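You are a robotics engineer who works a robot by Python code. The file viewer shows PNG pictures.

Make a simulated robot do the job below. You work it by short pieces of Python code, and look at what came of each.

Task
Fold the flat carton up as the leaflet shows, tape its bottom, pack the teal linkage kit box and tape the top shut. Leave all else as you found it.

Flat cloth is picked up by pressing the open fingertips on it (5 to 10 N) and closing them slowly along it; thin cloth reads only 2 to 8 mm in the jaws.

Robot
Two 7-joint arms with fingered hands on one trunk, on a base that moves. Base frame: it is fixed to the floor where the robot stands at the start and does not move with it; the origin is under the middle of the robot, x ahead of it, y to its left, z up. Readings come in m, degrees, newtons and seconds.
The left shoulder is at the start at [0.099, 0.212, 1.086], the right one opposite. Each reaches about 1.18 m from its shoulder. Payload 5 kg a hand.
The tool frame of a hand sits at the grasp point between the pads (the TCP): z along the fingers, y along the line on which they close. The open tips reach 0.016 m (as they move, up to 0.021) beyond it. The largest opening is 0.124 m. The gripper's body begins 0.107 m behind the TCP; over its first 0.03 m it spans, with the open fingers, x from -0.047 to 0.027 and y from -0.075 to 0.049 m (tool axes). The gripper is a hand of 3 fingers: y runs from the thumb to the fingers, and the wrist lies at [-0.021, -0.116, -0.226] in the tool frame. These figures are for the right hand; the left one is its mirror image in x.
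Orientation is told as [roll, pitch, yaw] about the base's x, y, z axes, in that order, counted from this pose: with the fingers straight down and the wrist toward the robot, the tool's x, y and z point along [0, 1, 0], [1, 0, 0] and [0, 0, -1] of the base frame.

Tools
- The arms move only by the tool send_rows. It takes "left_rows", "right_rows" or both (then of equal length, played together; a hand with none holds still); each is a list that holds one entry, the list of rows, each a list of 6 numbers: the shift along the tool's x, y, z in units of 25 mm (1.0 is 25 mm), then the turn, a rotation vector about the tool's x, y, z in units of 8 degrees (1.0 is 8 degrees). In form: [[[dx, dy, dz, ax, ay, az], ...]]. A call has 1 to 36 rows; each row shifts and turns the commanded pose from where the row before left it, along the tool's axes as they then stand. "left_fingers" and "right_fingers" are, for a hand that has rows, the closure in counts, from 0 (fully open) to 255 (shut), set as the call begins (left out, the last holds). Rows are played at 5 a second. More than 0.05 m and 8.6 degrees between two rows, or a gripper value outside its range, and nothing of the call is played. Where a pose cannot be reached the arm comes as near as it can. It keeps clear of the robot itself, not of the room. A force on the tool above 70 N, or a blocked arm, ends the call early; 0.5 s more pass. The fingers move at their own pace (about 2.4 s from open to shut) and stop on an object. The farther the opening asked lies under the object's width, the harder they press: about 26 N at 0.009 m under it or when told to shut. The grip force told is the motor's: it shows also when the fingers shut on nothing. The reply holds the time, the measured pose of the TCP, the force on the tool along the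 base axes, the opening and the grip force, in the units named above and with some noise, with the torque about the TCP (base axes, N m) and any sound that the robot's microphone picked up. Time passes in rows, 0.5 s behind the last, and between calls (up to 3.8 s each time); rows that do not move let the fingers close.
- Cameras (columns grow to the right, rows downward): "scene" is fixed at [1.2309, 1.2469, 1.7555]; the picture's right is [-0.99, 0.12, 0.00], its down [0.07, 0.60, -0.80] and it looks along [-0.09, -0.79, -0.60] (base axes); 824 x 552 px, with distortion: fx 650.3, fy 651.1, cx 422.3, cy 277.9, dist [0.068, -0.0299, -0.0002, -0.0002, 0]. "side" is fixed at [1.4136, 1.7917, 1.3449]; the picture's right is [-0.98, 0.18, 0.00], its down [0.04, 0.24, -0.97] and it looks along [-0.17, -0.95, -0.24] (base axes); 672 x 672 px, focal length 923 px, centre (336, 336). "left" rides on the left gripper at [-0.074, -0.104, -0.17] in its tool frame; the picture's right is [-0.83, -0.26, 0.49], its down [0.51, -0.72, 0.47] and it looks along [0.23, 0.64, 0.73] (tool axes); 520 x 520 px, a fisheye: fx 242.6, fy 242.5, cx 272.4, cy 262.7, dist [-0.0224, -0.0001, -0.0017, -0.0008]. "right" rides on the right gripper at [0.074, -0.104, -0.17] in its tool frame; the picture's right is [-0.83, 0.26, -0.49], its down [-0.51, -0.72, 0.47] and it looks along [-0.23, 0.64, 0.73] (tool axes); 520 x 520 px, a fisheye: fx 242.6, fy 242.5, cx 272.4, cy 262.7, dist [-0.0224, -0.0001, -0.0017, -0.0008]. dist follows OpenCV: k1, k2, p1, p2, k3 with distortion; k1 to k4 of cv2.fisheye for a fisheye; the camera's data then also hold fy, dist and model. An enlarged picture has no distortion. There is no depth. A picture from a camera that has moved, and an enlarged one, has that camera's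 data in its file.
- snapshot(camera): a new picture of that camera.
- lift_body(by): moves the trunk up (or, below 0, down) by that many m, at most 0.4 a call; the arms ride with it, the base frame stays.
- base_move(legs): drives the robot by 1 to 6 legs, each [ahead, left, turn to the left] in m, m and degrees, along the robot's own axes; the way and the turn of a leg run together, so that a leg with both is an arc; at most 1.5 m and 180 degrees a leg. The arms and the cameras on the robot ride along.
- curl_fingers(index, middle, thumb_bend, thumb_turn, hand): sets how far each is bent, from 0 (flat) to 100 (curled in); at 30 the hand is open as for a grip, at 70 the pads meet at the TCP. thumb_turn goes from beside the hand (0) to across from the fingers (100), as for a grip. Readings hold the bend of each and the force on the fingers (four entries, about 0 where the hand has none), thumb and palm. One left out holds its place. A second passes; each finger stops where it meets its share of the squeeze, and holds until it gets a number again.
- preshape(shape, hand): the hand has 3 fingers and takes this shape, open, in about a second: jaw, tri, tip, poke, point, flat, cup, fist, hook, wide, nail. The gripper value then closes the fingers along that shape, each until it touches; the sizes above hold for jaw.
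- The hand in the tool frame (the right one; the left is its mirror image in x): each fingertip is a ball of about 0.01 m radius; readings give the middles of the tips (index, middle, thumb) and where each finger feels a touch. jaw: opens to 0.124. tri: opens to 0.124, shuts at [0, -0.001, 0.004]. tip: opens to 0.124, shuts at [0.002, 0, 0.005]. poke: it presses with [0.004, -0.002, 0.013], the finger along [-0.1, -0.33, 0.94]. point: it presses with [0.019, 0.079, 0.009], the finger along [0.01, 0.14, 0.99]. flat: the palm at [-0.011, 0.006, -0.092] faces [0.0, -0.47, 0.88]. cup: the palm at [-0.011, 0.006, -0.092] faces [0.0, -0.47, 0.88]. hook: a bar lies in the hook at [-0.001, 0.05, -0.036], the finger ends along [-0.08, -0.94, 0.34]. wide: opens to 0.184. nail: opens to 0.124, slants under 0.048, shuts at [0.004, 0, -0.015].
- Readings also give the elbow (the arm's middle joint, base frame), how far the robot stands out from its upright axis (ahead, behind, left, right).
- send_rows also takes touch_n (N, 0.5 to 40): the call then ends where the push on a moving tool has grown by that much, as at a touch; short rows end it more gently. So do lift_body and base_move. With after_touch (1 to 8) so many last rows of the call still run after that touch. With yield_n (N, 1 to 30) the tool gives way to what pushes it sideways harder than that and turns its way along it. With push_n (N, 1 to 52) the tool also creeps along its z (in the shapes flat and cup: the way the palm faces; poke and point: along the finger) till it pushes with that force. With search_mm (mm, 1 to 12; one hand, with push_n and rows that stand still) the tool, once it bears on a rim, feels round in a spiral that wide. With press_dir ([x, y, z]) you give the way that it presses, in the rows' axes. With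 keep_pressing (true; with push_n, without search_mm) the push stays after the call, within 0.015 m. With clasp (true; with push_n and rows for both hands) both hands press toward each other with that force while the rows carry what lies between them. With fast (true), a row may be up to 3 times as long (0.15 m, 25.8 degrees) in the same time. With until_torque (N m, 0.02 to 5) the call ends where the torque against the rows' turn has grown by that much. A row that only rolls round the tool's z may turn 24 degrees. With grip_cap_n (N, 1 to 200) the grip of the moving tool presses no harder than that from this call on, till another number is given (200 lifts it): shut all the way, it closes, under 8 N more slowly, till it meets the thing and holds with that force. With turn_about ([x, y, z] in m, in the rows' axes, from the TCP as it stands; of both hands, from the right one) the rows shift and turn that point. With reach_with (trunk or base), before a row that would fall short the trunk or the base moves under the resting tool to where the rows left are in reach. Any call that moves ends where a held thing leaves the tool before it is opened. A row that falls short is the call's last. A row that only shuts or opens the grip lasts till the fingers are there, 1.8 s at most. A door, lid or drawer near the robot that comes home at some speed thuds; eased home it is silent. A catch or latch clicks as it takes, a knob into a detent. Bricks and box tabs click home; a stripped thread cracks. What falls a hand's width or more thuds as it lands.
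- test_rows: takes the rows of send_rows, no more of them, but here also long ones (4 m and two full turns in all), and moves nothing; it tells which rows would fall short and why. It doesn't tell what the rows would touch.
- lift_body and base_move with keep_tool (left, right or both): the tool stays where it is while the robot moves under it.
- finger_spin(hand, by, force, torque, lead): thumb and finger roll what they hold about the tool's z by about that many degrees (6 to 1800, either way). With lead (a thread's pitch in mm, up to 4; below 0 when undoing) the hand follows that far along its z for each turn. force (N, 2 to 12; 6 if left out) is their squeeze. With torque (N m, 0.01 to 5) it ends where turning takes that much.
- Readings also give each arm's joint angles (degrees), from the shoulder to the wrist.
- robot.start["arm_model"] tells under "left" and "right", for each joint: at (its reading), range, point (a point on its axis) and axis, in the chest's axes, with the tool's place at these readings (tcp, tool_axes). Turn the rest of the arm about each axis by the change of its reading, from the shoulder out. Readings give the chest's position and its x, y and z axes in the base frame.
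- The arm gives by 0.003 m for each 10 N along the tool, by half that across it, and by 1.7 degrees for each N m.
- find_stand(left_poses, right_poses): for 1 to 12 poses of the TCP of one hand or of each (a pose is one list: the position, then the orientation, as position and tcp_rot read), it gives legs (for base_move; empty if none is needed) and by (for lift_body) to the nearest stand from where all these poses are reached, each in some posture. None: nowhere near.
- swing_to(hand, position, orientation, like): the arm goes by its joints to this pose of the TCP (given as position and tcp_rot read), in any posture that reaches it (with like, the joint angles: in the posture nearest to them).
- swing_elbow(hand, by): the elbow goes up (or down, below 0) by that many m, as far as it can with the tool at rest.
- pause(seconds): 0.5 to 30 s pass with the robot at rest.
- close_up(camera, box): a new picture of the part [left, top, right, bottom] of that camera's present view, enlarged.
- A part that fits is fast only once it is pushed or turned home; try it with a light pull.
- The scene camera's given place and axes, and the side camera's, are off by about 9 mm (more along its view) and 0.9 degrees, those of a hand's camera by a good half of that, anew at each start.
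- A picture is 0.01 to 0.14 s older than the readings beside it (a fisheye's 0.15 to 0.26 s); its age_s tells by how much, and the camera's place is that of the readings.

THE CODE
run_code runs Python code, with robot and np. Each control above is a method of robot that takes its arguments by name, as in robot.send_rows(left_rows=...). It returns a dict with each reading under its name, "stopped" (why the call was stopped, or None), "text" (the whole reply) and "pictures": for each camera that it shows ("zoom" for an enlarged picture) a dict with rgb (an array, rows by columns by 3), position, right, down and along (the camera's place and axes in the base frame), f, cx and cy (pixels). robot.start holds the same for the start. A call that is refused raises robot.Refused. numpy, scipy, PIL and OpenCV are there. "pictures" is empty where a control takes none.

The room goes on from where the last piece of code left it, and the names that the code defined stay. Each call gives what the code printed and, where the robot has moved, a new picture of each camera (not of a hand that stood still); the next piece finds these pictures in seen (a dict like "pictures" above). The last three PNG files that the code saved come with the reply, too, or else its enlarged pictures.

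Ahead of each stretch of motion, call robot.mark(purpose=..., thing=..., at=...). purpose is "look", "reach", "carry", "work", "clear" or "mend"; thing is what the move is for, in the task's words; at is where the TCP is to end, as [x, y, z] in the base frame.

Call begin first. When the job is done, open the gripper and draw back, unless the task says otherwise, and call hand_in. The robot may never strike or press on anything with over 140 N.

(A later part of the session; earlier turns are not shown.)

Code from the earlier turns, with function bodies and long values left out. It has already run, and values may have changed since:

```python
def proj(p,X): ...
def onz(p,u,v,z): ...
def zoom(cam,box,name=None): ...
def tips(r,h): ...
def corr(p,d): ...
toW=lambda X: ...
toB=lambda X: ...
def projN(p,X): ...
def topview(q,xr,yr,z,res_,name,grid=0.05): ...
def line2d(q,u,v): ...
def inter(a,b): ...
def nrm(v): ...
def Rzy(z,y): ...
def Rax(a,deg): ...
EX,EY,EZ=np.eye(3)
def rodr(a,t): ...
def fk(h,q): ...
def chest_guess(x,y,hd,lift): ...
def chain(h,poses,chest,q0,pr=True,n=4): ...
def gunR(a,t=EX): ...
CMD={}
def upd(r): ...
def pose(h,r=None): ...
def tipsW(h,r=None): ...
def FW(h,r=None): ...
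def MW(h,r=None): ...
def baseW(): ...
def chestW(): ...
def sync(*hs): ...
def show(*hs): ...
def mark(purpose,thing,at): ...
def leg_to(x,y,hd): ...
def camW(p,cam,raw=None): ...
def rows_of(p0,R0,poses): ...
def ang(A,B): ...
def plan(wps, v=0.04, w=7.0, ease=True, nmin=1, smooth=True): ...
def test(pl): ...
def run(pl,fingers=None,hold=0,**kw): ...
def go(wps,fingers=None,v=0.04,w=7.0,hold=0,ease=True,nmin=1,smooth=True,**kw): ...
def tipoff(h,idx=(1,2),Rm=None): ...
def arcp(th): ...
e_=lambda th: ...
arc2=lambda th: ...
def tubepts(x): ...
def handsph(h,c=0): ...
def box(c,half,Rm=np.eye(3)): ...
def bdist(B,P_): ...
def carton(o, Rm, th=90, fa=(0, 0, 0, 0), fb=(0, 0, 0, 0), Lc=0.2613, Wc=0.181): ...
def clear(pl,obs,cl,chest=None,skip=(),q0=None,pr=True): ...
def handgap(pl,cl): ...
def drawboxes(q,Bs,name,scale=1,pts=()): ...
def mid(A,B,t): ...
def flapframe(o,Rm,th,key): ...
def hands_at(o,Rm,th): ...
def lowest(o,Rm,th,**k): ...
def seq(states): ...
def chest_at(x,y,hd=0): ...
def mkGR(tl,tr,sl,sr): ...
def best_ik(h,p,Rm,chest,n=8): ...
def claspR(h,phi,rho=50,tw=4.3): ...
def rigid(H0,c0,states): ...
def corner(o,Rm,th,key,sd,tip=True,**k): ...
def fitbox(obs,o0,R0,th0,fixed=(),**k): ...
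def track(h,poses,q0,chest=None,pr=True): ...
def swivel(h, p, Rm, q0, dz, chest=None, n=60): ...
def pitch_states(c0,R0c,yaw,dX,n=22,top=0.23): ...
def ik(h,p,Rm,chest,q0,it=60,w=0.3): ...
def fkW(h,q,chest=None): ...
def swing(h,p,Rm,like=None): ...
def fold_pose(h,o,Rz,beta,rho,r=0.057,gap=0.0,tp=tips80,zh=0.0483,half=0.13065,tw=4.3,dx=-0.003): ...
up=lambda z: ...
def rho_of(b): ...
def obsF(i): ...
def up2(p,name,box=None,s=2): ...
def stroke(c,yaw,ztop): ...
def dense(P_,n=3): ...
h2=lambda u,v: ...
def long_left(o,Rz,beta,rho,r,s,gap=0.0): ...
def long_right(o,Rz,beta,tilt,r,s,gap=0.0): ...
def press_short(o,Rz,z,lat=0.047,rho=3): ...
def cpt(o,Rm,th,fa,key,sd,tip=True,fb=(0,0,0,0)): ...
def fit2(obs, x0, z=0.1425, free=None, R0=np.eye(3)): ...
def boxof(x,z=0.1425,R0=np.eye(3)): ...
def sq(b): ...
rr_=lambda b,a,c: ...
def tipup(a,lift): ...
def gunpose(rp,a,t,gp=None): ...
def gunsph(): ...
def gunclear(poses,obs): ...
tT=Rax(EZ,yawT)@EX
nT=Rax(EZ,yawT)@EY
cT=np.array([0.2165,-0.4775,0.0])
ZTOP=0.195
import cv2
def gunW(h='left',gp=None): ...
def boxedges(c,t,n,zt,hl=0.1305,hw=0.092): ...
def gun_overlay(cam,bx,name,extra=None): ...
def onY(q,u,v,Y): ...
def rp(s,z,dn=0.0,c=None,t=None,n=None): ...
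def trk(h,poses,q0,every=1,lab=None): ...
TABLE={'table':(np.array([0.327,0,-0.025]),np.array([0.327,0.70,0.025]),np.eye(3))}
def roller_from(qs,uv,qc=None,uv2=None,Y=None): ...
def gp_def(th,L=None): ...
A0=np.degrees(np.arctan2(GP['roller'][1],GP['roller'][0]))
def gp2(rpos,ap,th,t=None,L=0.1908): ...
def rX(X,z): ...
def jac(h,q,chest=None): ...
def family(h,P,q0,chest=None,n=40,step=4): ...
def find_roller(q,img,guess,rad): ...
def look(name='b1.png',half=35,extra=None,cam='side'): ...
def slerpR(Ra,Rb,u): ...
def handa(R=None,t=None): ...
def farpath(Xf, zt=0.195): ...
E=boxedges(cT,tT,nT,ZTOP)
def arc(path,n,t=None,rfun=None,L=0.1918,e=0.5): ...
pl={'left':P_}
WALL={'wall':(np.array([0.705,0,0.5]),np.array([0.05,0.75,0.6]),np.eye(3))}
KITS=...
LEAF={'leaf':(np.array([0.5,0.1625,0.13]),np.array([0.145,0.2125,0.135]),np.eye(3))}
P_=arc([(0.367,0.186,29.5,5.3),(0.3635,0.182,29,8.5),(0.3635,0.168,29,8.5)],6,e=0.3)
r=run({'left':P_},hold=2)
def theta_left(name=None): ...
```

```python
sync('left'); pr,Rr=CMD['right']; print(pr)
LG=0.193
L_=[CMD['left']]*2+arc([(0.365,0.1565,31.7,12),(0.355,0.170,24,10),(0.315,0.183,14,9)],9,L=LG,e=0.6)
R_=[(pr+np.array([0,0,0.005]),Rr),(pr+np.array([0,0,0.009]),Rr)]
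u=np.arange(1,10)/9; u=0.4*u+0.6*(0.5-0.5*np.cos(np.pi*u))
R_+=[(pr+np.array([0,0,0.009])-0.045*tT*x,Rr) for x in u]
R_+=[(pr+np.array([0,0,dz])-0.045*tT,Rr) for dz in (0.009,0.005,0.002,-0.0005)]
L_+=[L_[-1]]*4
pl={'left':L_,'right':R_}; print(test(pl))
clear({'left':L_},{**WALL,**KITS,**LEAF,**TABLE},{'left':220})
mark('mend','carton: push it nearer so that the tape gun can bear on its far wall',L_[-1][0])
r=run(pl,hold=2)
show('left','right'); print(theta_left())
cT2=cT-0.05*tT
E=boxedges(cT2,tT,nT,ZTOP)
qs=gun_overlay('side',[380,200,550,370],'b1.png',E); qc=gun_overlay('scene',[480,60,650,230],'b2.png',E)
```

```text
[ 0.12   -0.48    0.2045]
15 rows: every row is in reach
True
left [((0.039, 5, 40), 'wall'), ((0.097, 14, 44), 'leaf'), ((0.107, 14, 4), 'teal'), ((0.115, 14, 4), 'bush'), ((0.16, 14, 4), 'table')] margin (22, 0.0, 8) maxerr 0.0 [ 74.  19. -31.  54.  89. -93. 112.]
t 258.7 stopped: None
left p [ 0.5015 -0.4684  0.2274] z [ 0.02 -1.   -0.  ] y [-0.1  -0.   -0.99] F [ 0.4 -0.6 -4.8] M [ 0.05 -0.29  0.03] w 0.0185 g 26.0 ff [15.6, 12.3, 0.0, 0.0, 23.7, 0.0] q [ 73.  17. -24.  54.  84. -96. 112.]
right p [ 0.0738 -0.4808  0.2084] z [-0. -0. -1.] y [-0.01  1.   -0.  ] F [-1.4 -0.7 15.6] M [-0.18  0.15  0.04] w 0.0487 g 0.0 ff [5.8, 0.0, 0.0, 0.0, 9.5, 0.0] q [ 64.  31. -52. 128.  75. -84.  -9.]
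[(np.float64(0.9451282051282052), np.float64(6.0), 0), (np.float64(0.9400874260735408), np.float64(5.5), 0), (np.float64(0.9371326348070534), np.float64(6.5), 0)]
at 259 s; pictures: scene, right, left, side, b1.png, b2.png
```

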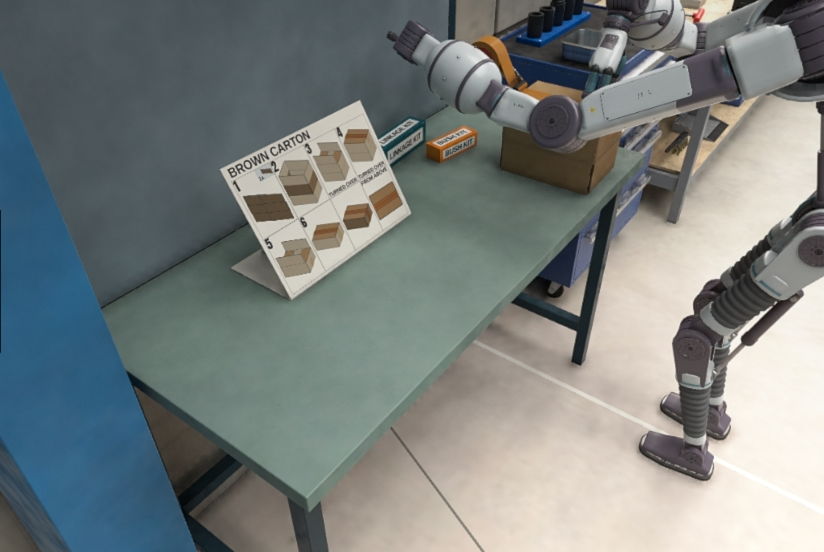

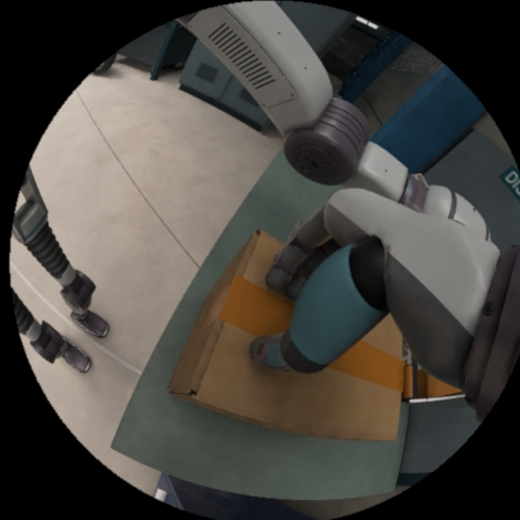

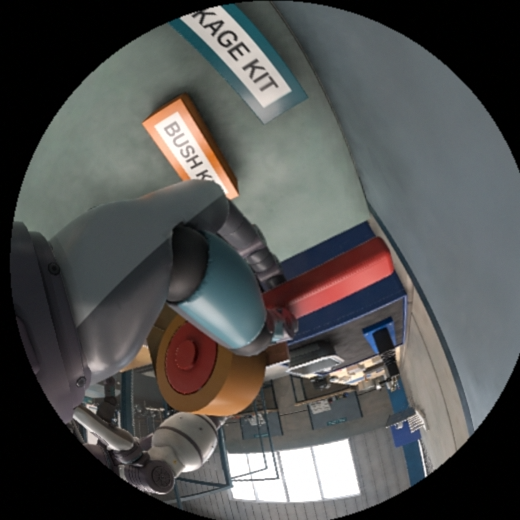

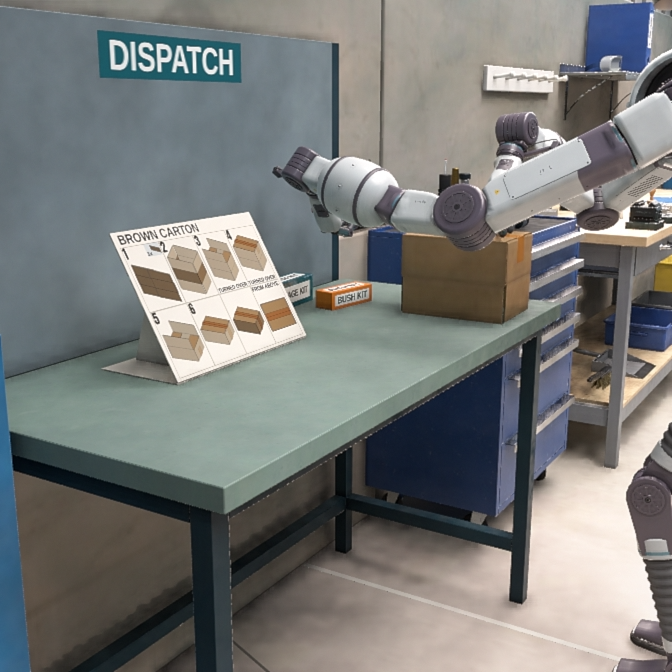

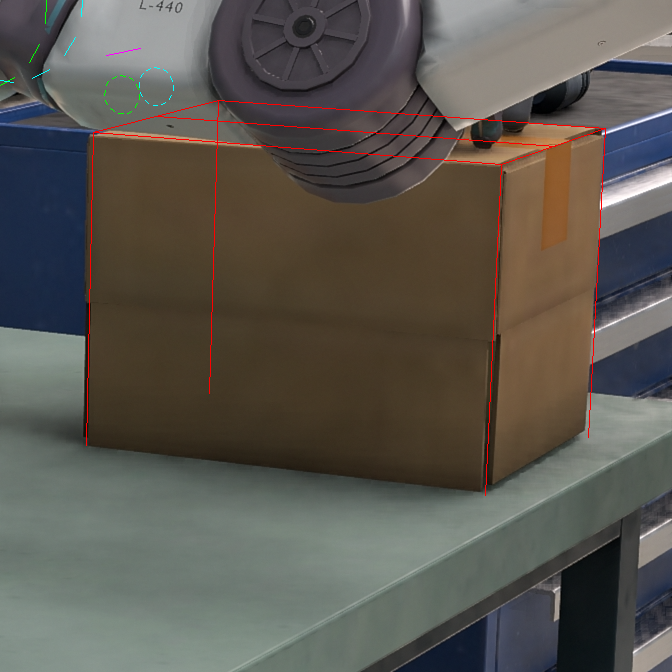

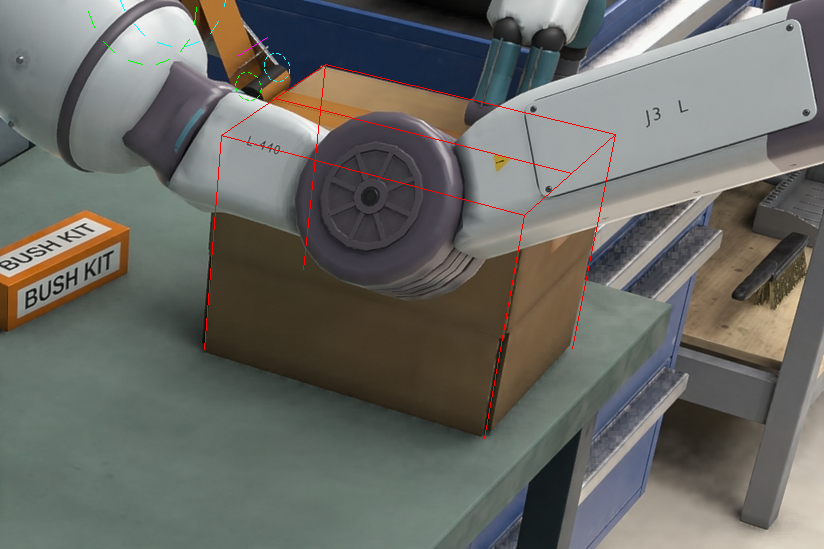

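```python
cT=cT2.copy(); BOX={'box':(np.array([cT[0],cT[1],0.0975]),np.array([0.1305,0.092,0.0975]),Rax(EZ,0.9))}
sync('left'); p0,R0=CMD['left']
R1=gunR(-14.5,tT)[0]
P_=[(p0+np.array([-0.0003*k,0,-0.0025*k]),slerpR(R0,R1,k/4)) for k in range(1,5)]
P_+=[(P_[-1][0]+np.array([0,0,-0.005*k]),R1) for k in range(1,4)]
mark('work','tape gun: roll the tail down the far wall',P_[-1][0])
r=run({'left':P_},hold=2)
show('left','right'); print([(k,r[k]) for k in r if 'mean' in k]); print(theta_left()[0])
zoom('right',[360,320,470,430],'b1.png');
```

```text
t 260.7 stopped: None
left p [ 0.5013 -0.4681  0.2037] z [ 0.01 -1.   -0.  ] y [-0.25 -0.   -0.97] F [ 0.1  0.1 -4.3] M [-0.   -0.28  0.  ] w 0.0184 g 25.7 ff [14.2, 12.7, 0.0, 0.0, 23.1, 0.0] q [  75.   15.  -25.   46.   84. -100.  114.]
right p [ 0.0741 -0.4808  0.2085] z [-0.  0. -1.] y [-0.01  1.    0.  ] F [-0.9 -0.9 14.6] M [0.02 0.18 0.05] w 0.0482 g 0.0 ff [8.2, 0.1, 0.0, 0.1, 6.8, 0.0] q [ 64.  31. -52. 128.  75. -84. -10.]
[('left_mean force', [-0.59, 0.24, -3.93]), ('right_mean force', [-0.92, -0.6, 15.46])]
(np.float64(0.9415518121490556), np.float64(7.0), 0)
at 261 s; pictures: scene, left, side, b1.png
```

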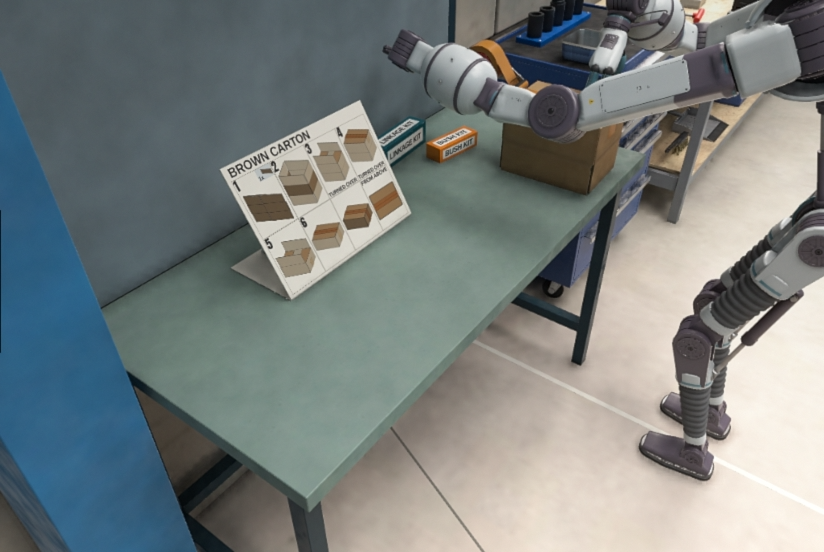

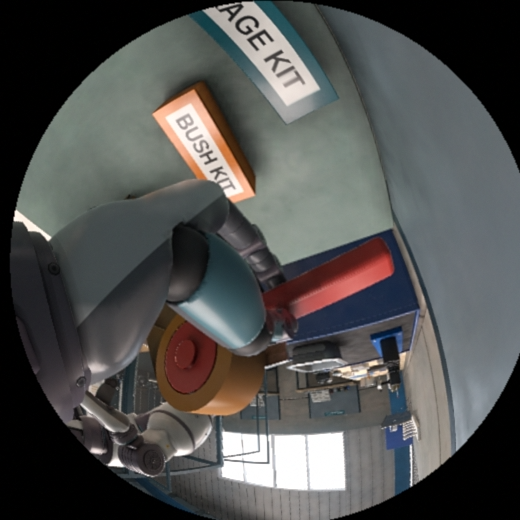

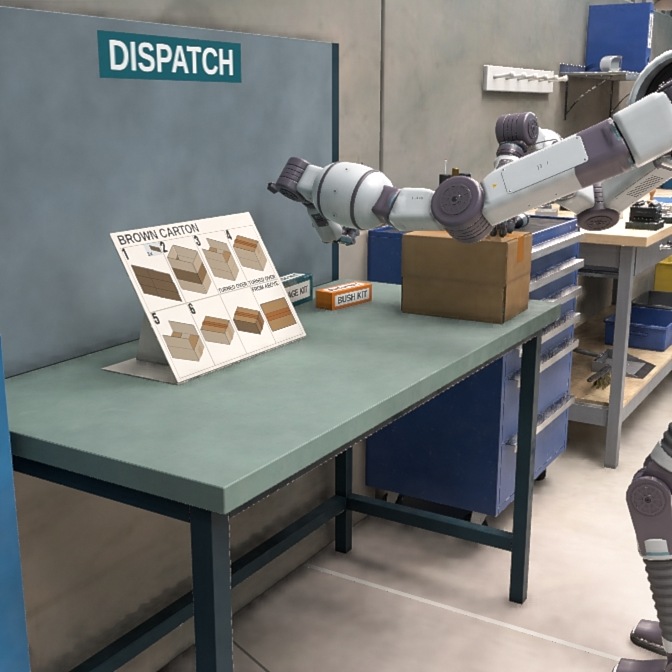

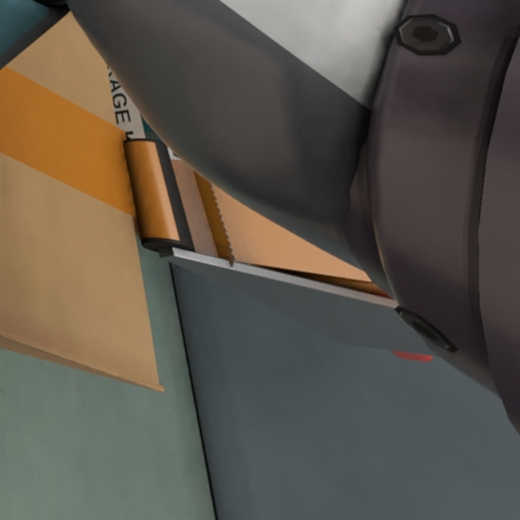

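```python
sync('left'); p0,R0=CMD['left']
r=run({'left':[(p0+np.array([0,0,-0.0055*k]),R0) for k in (1,2)]})
show('left'); print(theta_left()[0])
sync('left'); p0,R0=CMD['left']
P_=[(p0,R0)]*3+[(p0+np.array([0,0,-0.0045*k]),R0) for k in range(1,9)]
r=run({'left':P_},push_n=5.5,press_dir=list(map(float,R0.T@(-tT))))
show('left','right'); print(theta_left()[0])
zoom('right',[360,320,470,430],'b1.png');
```

```text
t 262.3 stopped: None
left p [ 0.5013 -0.467   0.1941] z [ 0.01 -1.   -0.  ] y [-0.26 -0.   -0.97] F [ 1.2 -0.6 -3.2] M [ 0.01 -0.1   0.03] w 0.0175 g 25.5 ff [14.8, 10.4, 0.0, 0.0, 22.2, 0.0] q [ 75.  14. -25.  44.  84. -99. 112.]
(np.float64(0.9197790636507102), np.float64(3.5), 0)
t 265.0 stopped: None
left p [ 0.4946 -0.4687  0.1576] z [ 0.01 -1.    0.  ] y [-0.26 -0.   -0.97] F [ 1.8  0.2 -1.1] M [0.01 0.26 0.01] w 0.0162 g 26.4 ff [18.5, 6.7, 0.0, 0.0, 24.1, 0.0] q [ 73.  14. -25.  43.  84. -98. 110.]
right p [ 0.0741 -0.4807  0.2083] z [-0. -0. -1.] y [-0.02  1.   -0.  ] F [ 0.1  0.1 13.8] M [0.01 0.12 0.  ] w 0.0486 g 0.0 ff [7.5, 0.0, 0.1, 0.0, 6.3, 0.0] q [ 64.  31. -52. 128.  75. -84.  -9.]
(np.float64(0.9501114827201784), np.float64(-4.5), 0)
at 265 s; pictures: scene, left, side, b1.png
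```

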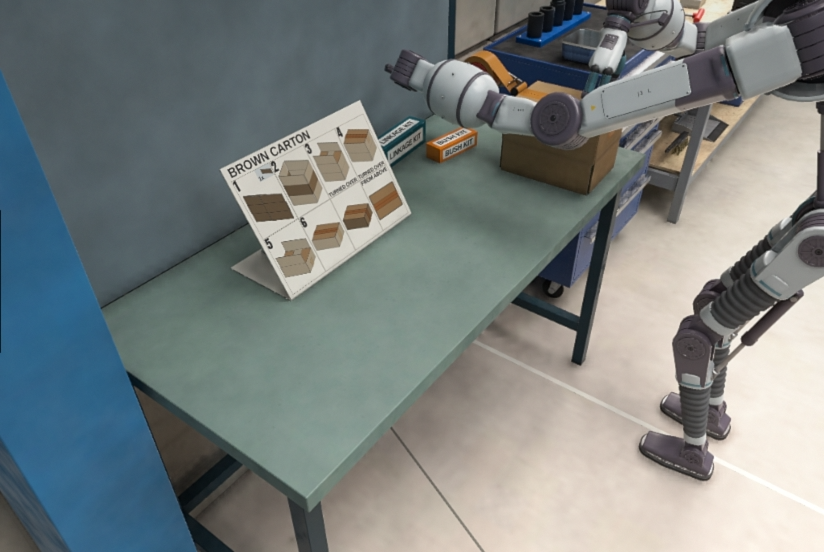

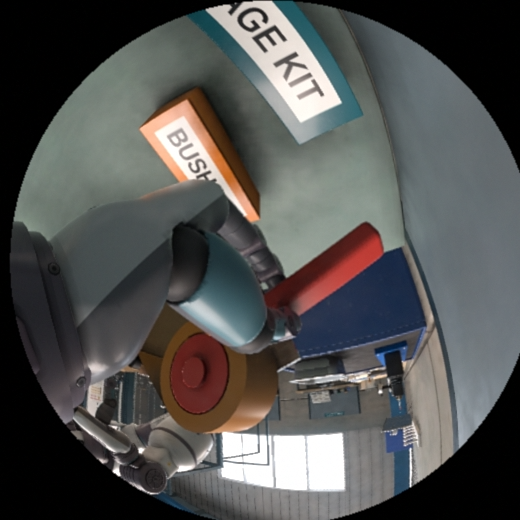

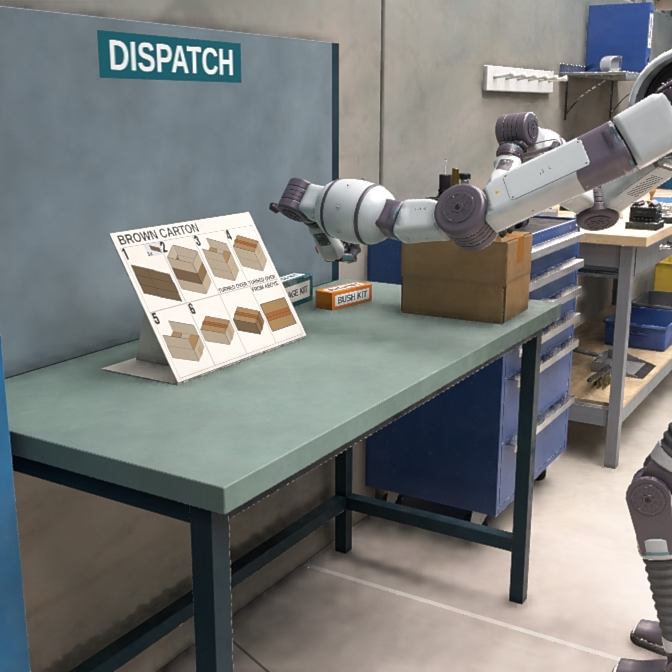

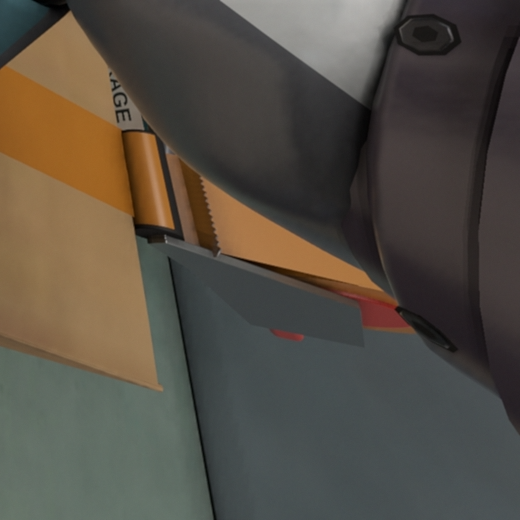

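```python
z1=zoom('right',[375,345,435,405],'b1.png'); q1=camW(z1,'right')
z2=zoom('scene',[490,55,560,110],'b2.png'); q2=camW(z2,'scene')
z3=zoom('left',[100,310,200,410],'b3.png'); q3=camW(z3,'left')
print(q1['position'])
```

```text
[ 0.0058 -0.5832  0.3797]
at 265 s; pictures: b1.png, b2.png, b3.png
```

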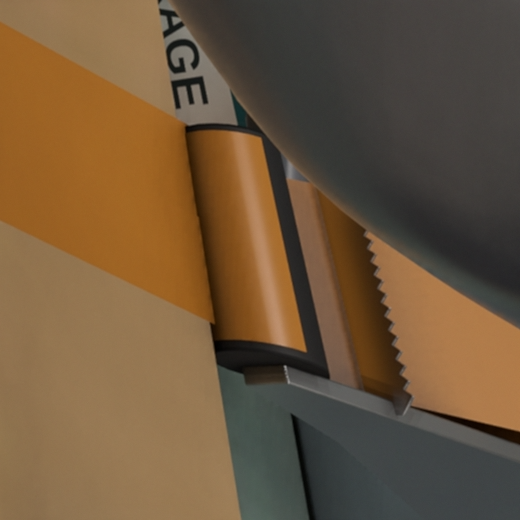

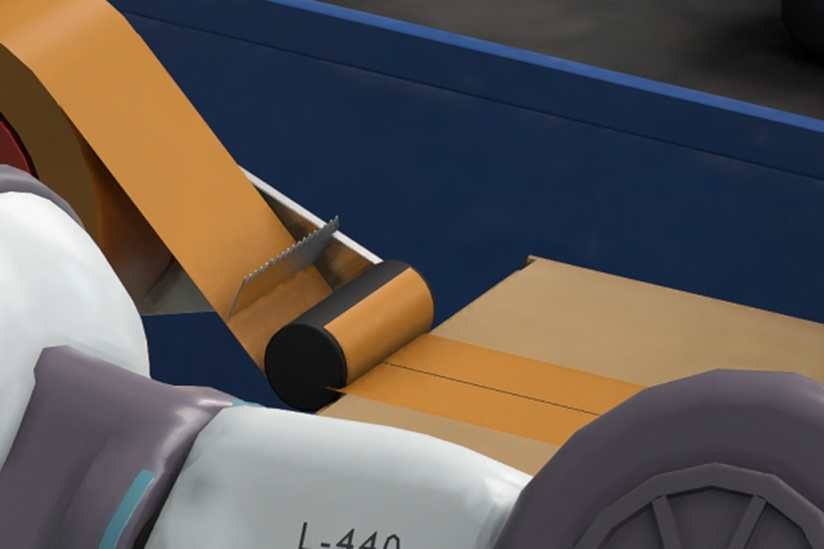

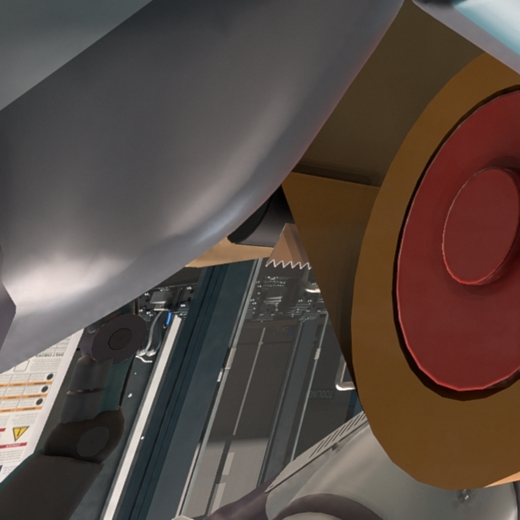

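```python
ro=roller_from(q2,(305,367))
print('tape end near', onz(q2,325,388,0.195),'right cam',onz(q1,214,324,0.195))
print('flap corner',onz(q2,530,257,0.195))
print(theta_left())
print(handa())
```

```text
roller [ 0.3083 -0.451   0.1971] local [ 0.1901  0.0104 -0.0194] len 0.1904 deflection -8.0 a' 348.0
tape end near [ 0.2992 -0.4462  0.195 ] right cam [ 0.2991 -0.4932  0.195 ]
flap corner [ 0.2983 -0.5596  0.195 ]
[(np.float64(0.9486681465038845), np.float64(-4.5), 0), (np.float64(0.9472677595628415), np.float64(-4.5), -0.003), (np.float64(0.9398786541643684), np.float64(-4.0), 0)]
-15.100057387736124
at 265 s; pictures: none, as the robot has not moved
```

```python
def gun_state():
    th=theta_left()[0][1]-3.5; p,R=pose('left'); ro=p+R@gp_def(th,0.1905)['roller']
    print('theta %.1f roller'%th,ro,"a' %.1f"%(handa()+A0+th)); return ro
sync('left'); p0,R0=CMD['left']
pe,Re=gp2(rX(0.3155,0.180),2,3.2,L=0.1905); print(pe)
P_=[(p0+(pe-p0)*x,slerpR(R0,Re,x)) for x in (0.15,0.4,0.65,0.88,1)]
r=run({'left':P_},hold=1)
show('left'); gun_state()
z2=zoom('scene',[490,55,560,110],'b2.png'); q2=camW(z2,'scene')
```

```text
[ 0.5058 -0.468   0.1866]
t 266.7 stopped: None
   heard: rip, snap
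left p [ 0.5056 -0.4664  0.1871] z [ 0.02 -1.    0.  ] y [-0.2  -0.   -0.98] F [ 0.1 -0.3 -4.7] M [ 0.07 -0.33  0.04] w 0.018 g 26.1 ff [9.2, 17.3, 0.0, 0.0, 22.5, 0.1] q [ 74.  15. -24.  46.  83. -97. 110.]
theta 26.0 roller [ 0.3343 -0.4747  0.1041] a' 25.8
at 267 s; pictures: scene, left, side, b2.png
```

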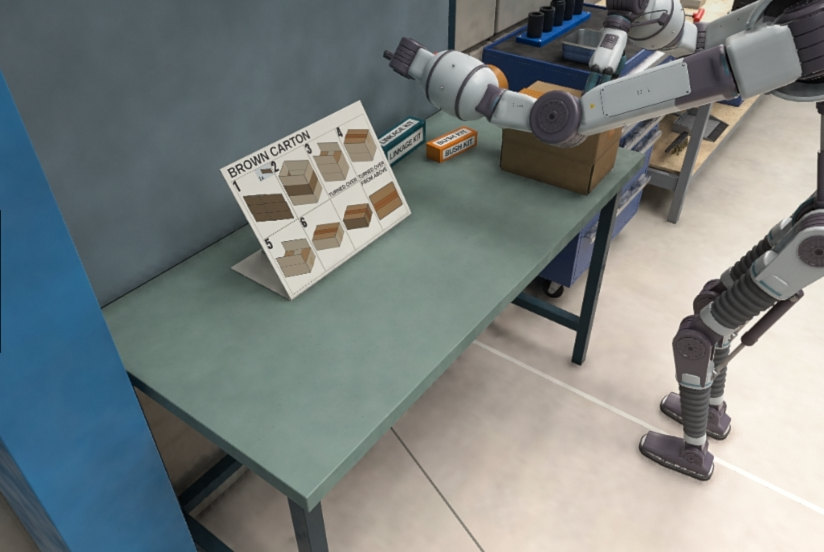

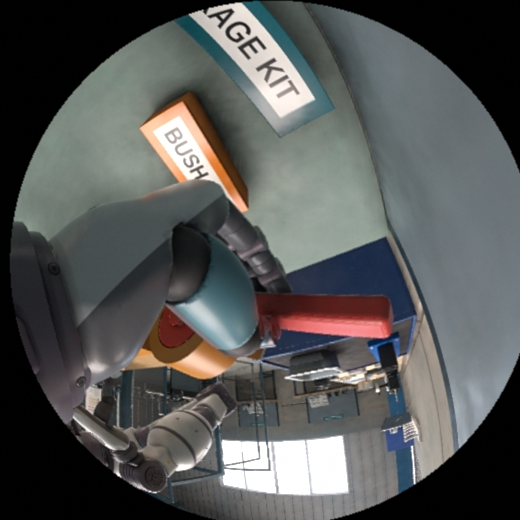

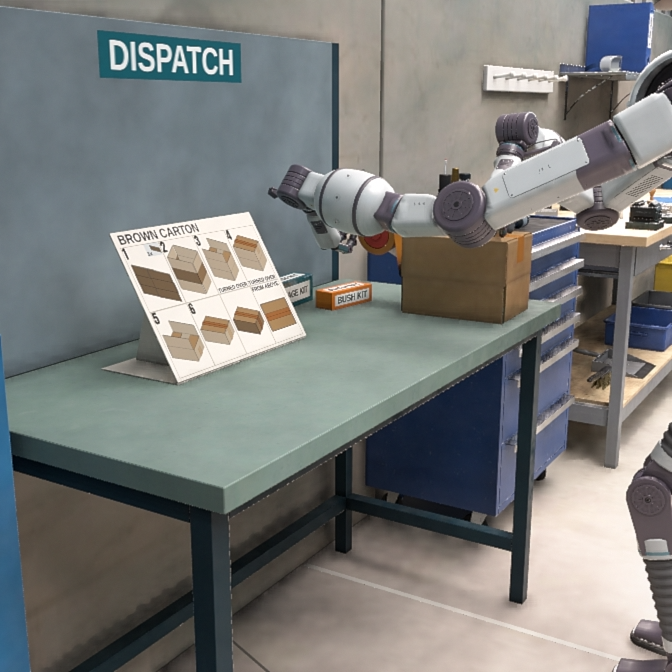

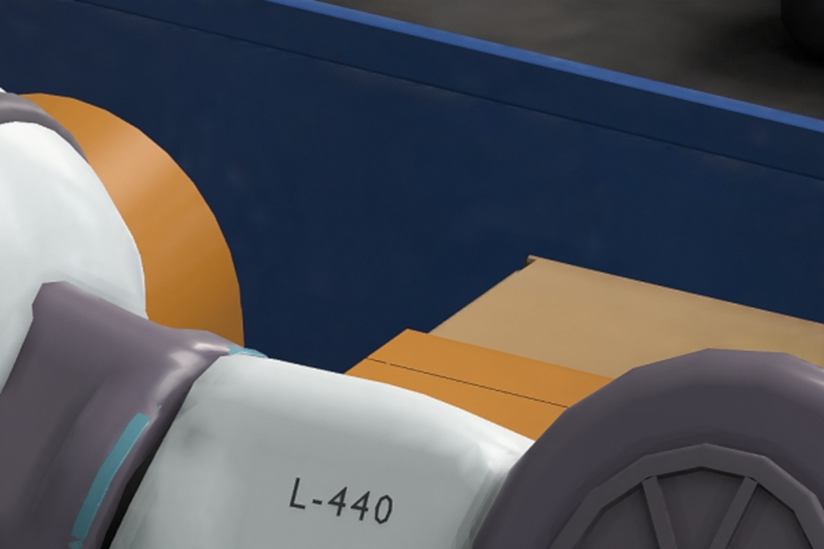

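```python
z1=zoom('right',[365,335,445,415],'b1.png'); q1=camW(z1,'right')
z2=zoom('side',[330,205,420,295],'b2.png'); q2=camW(z2,'side')
z3=zoom('left',[70,260,410,440],'b3.png'); q3=camW(z3,'left')
print(r['text'][:900])
```

```text
time_s: 266.7
left_position: [0.957, -0.5626, 1.0379]
left_tcp_rot: [90.2, 78.7, 139.6]
left_force: [-0.1, -0.3, -4.7]
left_moment: [-0.17, -0.29, 0.04]
left_grip_width: 0.018
left_grasp_force: 26.1
left_shape: wide
left_bend: [70.0, 59.0, 64.0, 100.0]
left_finger forces: [9.2, 17.3, 0.0, 0.0, 22.5, 0.1]
left_fingertips: [[-0.0088, 0.0107, 0.0032], [0.0141, 0.0259, 0.0056], [0.014, -0.0177, 0.0009]]
left_touch: [[-0.0042, 0.0057, 0.0013], [0.0179, 0.0216, 0.0054], [0.0094, -0.0119, 0.0025]]
left_joint angles: [73.5, 14.7, -24.4, 45.9, 83.0, -96.9, 110.2]
left_elbow: [0.793, -0.0819, 1.1189]
right_position: [0.625, -0.2863, 1.0594]
right_tcp_rot: [0.1, 0.3, 49.1]
right_force: [0.1, 0.9, 13.6]
right_moment: [-0.04, 0.22, 0.08]
right_grip_width: 0.047
right_grasp_force: 0.0
right_shape: jaw
right_bend: [55.0, 55.0, 56.0, 100.0]
right_finger forces: [5.2, 0.0, 0.0, 0.0, 8.8, 0.1]
right_finge
at 267 s; pictures: b1.png, b2.png, b3.png
```

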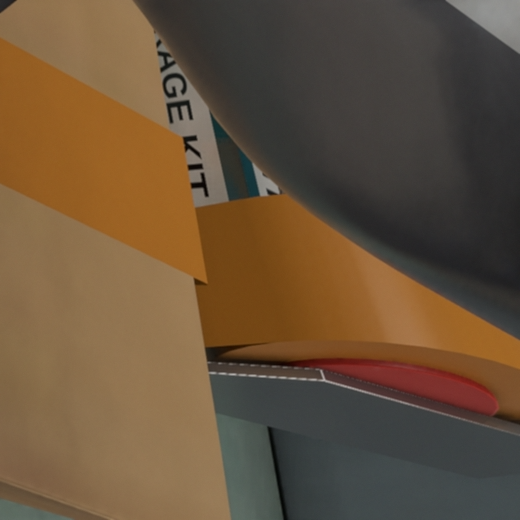

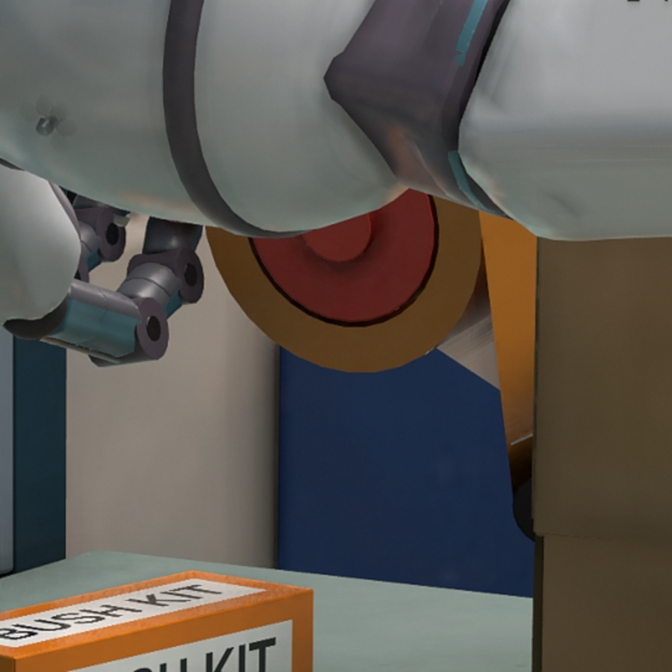

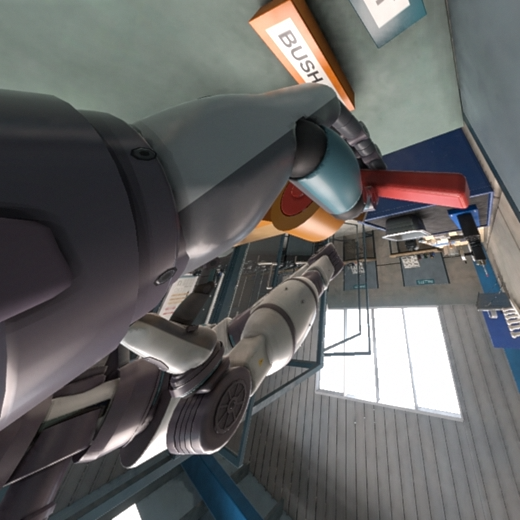

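```python
z2=zoom('side',[380,240,420,280],'b2.png'); q2=camW(z2,'side')
z1=zoom('right',[385,365,410,390],'b1.png'); q1=camW(z1,'right')
z3=zoom('left',[110,320,190,400],'b3.png'); q3=camW(z3,'left')
```

```text
at 267 s; pictures: b2.png, b1.png, b3.png
```

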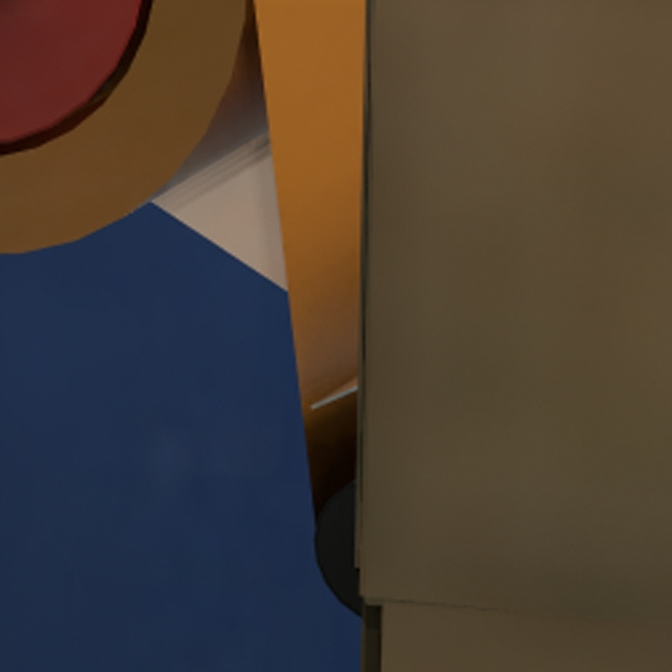

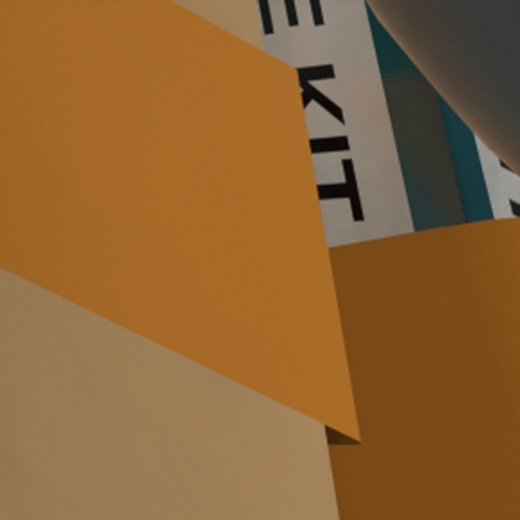

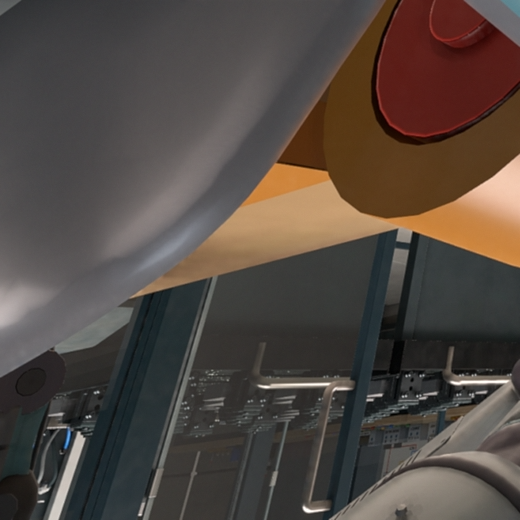

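```python
sync('left'); p0,R0=CMD['left']
pe=np.array([0.503,-0.467,0.262]); Re=gunR(12,tT)[0]
pl=plan({'left':[(pe,Re)]},v=0.014,w=4)
clear(pl,{**WALL,**KITS,**LEAF,**BOX},{'left':220})
mark('clear','tape gun: draw it off the far wall',pe)
r=run(pl,hold=2)
show('left','right')
z2=zoom('side',[345,215,425,295],'b2.png'); q2=camW(z2,'side')
z1=zoom('right',[365,335,445,415],'b1.png'); q1=camW(z1,'right')
z3=zoom('left',[70,290,210,430],'b3.png'); q3=camW(z3,'left')
```

```text
left [((0.042, 0, 40), 'wall'), ((0.076, 0, 4), 'teal'), ((0.077, 0, 4), 'bush'), ((0.099, 0, 44), 'box'), ((0.099, 3, 44), 'leaf')] margin (19, 0.0, 0) maxerr 0.0 [ 69.  20. -25.  65.  83. -86. 104.]
t 269.1 stopped: None
left p [ 0.5044 -0.4673  0.263 ] z [ 0.01 -1.    0.  ] y [ 0.2   0.   -0.98] F [-0.1 -0.1 -3.9] M [ 0.05 -0.31  0.01] w 0.0175 g 25.8 ff [15.9, 11.7, 0.0, 0.0, 23.9, 0.1] q [ 69.  18. -22.  64.  80. -88. 104.]
right p [ 0.0742 -0.4807  0.2083] z [-0. -0. -1.] y [-0.01  1.   -0.  ] F [-1.3 -0.8 13.6] M [-0.11  0.13  0.05] w 0.0494 g 0.2 ff [5.6, 0.0, 0.0, 0.0, 8.0, 0.0] q [ 64.  31. -52. 128.  74. -84.  -9.]
at 269 s; pictures: scene, left, side, b2.png, b1.png, b3.png
```

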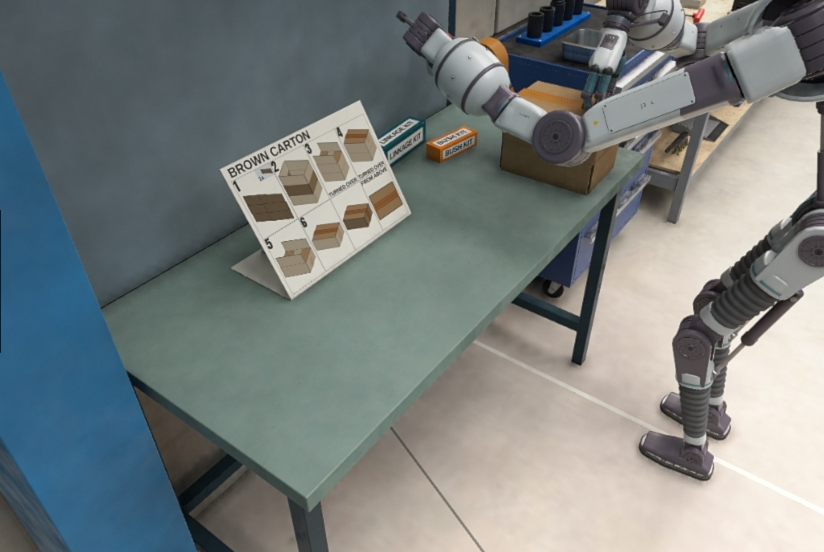

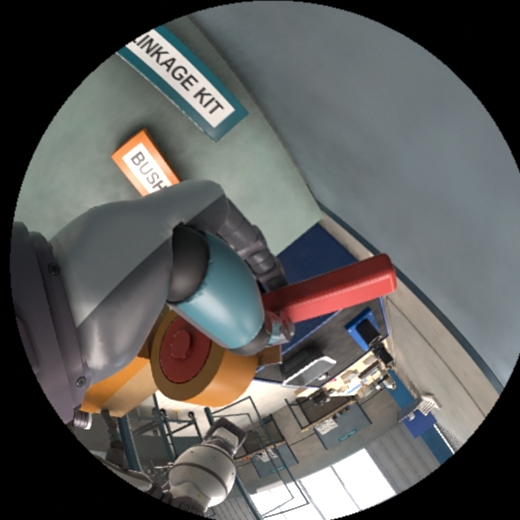

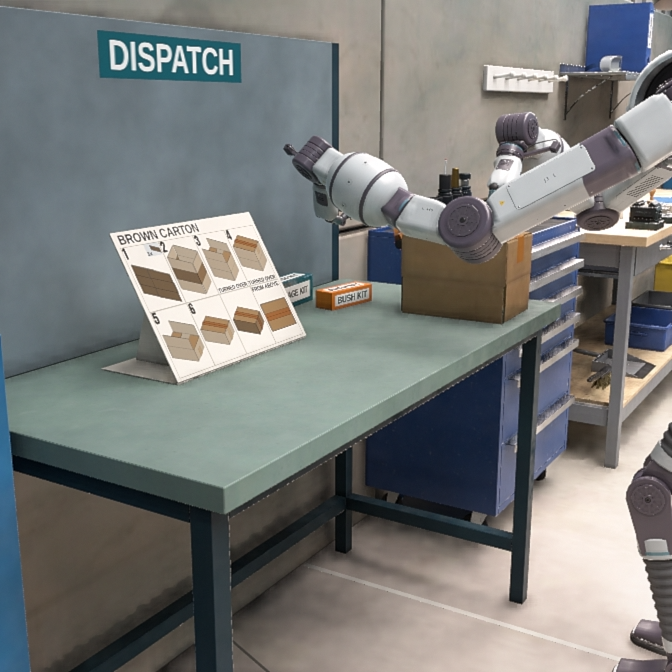

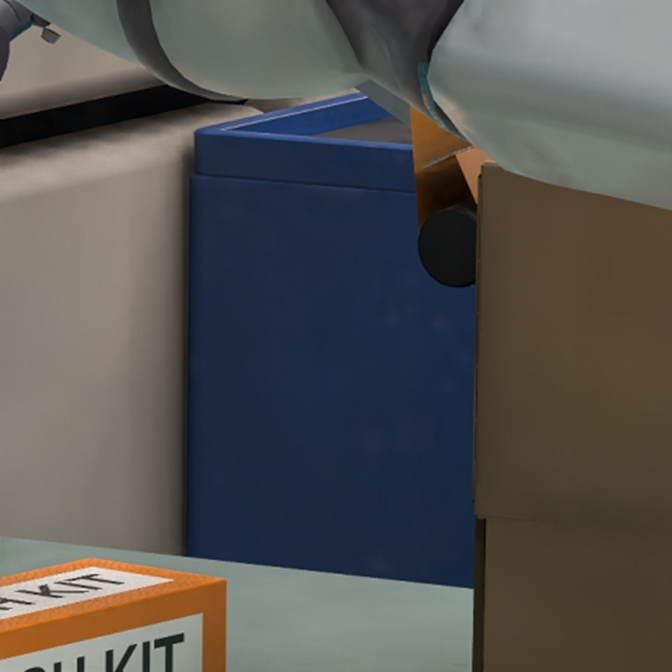

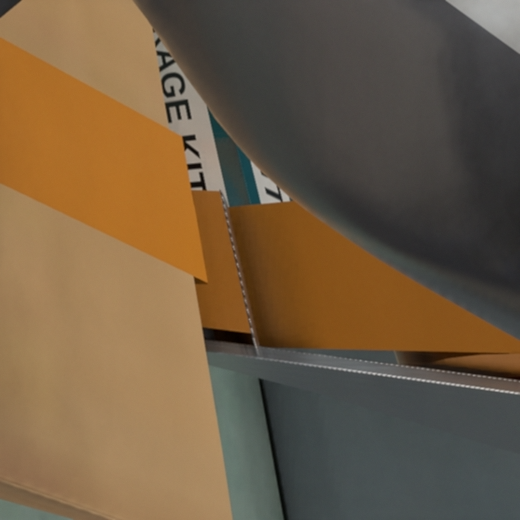

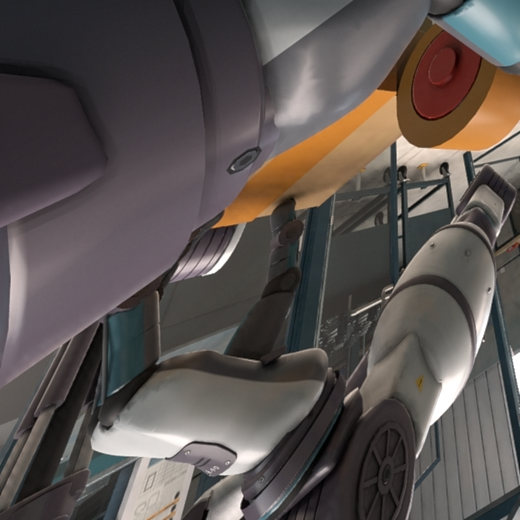

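```python
cp=np.array([-0.074,-0.104,-0.17]); al=np.array([0.23,0.64,0.73])
tgtp=np.array([0.302,-0.475,0.16])
for a in (30,45,60,75):
  for X in (0.45,0.50):
   for Y in (-0.467,-0.40):
    P=gunpose(np.array([X-0.19*np.cos(np.radians(a+14)),Y,0.20]),a,tT)
    c=P[0]+P[1]@cp; d=P[1].T@(tgtp-c); ang_=np.degrees(np.arccos(d@al/np.linalg.norm(d)/np.linalg.norm(al)))
    tl=P[1].T@(tgtp-P[0])
    print(a,X,Y,'TCP',P[0],'cam',c,'off-axis %.0f'%ang_,'graze %.0f'%np.degrees(np.arcsin((c-tgtp)[0]/np.linalg.norm(c-tgtp))),'tool',tl)
```

```text
30 0.45 -0.467 TCP [ 0.4575 -0.4597  0.326 ] cam [ 0.467  -0.2896  0.4531] off-axis 36 graze 25 tool [0.2179 0.0659 0.0128]
30 0.45 -0.4 TCP [ 0.4575 -0.3927  0.326 ] cam [ 0.467  -0.2226  0.4531] off-axis 31 graze 23 tool [0.2188 0.0654 0.0798]
30 0.5 -0.467 TCP [ 0.5075 -0.4597  0.326 ] cam [ 0.517  -0.2896  0.4531] off-axis 42 graze 32 tool [0.2612 0.0409 0.012 ]
30 0.5 -0.4 TCP [ 0.5075 -0.3927  0.326 ] cam [ 0.517  -0.2226  0.4531] off-axis 37 graze 29 tool [0.2621 0.0404 0.079 ]
45 0.45 -0.467 TCP [ 0.4588 -0.4603  0.3591] cam [ 0.4349 -0.2907  0.485 ] off-axis 42 graze 20 tool [0.2518 0.0297 0.0122]
45 0.45 -0.4 TCP [ 0.4588 -0.3933  0.3591] cam [ 0.4349 -0.2237  0.485 ] off-axis 37 graze 18 tool [0.2526 0.029  0.0792]
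45 0.5 -0.467 TCP [ 0.5088 -0.4603  0.3591] cam [ 0.4849 -0.2907  0.485 ] off-axis 48 graze 26 tool [ 0.2872 -0.0056  0.0114]
45 0.5 -0.4 TCP [ 0.5088 -0.3933  0.3591] cam [ 0.4849 -0.2237  0.485 ] off-axis 43 graze 24 tool [ 0.2879 -0.0064  0.0784]
60 0.45 -0.467 TCP [ 0.4595 -0.461   0.3813] cam [ 0.4038 -0.2919  0.4974] off-axis 49 graze 15 tool [ 0.2705 -0.0259  0.0115]
60 0.45 -0.4 TCP [ 0.4595 -0.394   0.3813] cam [ 0.4038 -0.2249  0.4974] off-axis 44 graze 14 tool [ 0.271  -0.0268  0.0785]
60 0.5 -0.467 TCP [ 0.5095 -0.461   0.3813] cam [ 0.4538 -0.2919  0.4974] off-axis 54 graze 22 tool [ 0.2955 -0.0692  0.0107]
60 0.5 -0.4 TCP [ 0.5095 -0.394   0.3813] cam [ 0.4538 -0.2249  0.4974] off-axis 50 graze 20 tool [ 0.296  -0.0701  0.0777]
75 0.45 -0.467 TCP [ 0.4595 -0.4618  0.3912] cam [ 0.3756 -0.2931  0.4896] off-axis 55 graze 11 tool [ 0.2641 -0.0925  0.0107]
75 0.45 -0.4 TCP [ 0.4595 -0.3948  0.3912] cam [ 0.3756 -0.2261  0.4896] off-axis 51 graze 10 tool [ 0.2644 -0.0935  0.0777]
75 0.5 -0.467 TCP [ 0.5095 -0.4618  0.3912] cam [ 0.4256 -0.2931  0.4896] off-axis 62 graze 18 tool [ 0.2771 -0.1408  0.0099]
75 0.5 -0.4 TCP [ 0.5095 -0.3948  0.3912] cam [ 0.4256 -0.2261  0.4896] off-axis 57 graze 17 tool [ 0.2773 -0.1418  0.0769]
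at 269 s; pictures: none, as the robot has not moved
```

```python
sync('left')
w1=(np.array([0.515,-0.455,0.33]),gunR(40,tT)[0]); w2=(np.array([0.505,-0.41,0.395]),gunR(72,tT)[0])
pl=plan({'left':[w1,w2]},v=0.025,w=6)
clear(pl,{**WALL,**KITS,**LEAF,**BOX},{'left':220}); gunclear(pl['left'],{**WALL,**KITS,**BOX})
mark('clear','tape gun: lift it clear and see the tail on the far wall',w2[0])
r=run(pl,hold=1)
show('left','right')
lp=robot.snapshot(camera='left')['pictures']['left']; ql=camW(lp,'left'); uv=np.array(proj(ql,tgtp)).ravel(); print(uv)
z3=zoom('left',[int(uv[0]-60),int(min(uv[1]-60,400)),int(uv[0]+60),int(min(uv[1]+60,520))],'b3.png'); q3=camW(z3,'left')
z2=zoom('scene',[490,70,560,125],'b2.png'); q2=camW(z2,'scene')
```

```text
left [((0.078, 9, 4), 'wall'), ((0.088, 12, 43), 'leaf'), ((0.122, 0, 44), 'box'), ((0.138, 0, 4), 'teal'), ((0.151, 0, 16), 'bush')] margin (28, 0.0, 0) maxerr 0.0 [ 62.  22. -12.  80.  83. -61.  60.]
gun [((0.023, 0, 2), 'box'), ((0.035, 2, 32), 'wall'), ((0.127, 6, 2), 'bush'), ((0.145, 12, 0), 'teal')]
t 272.4 stopped: None
left p [ 0.5046 -0.4106  0.3942] z [ 0.02 -1.    0.  ] y [ 0.95  0.02 -0.32] F [ 0.4  0.  -3.4] M [-0.01 -0.2  -0.01] w 0.0169 g 26.0 ff [16.0, 9.0, 0.0, 0.1, 23.7, 0.0] q [ 62.  21. -11.  80.  81. -62.  61.]
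right p [ 0.0738 -0.4807  0.2084] z [-0. -0. -1.] y [-0.01  1.   -0.  ] F [-1.2 -0.6 14. ] M [-0.18  0.11 -0.02] w 0.0482 g 0.1 ff [5.1, 0.0, 0.0, 0.0, 9.2, 0.0] q [ 64.  31. -52. 128.  75. -84.  -9.]
[156.8811 460.8911]
at 272 s; pictures: scene, left, side, b3.png, b2.png
```

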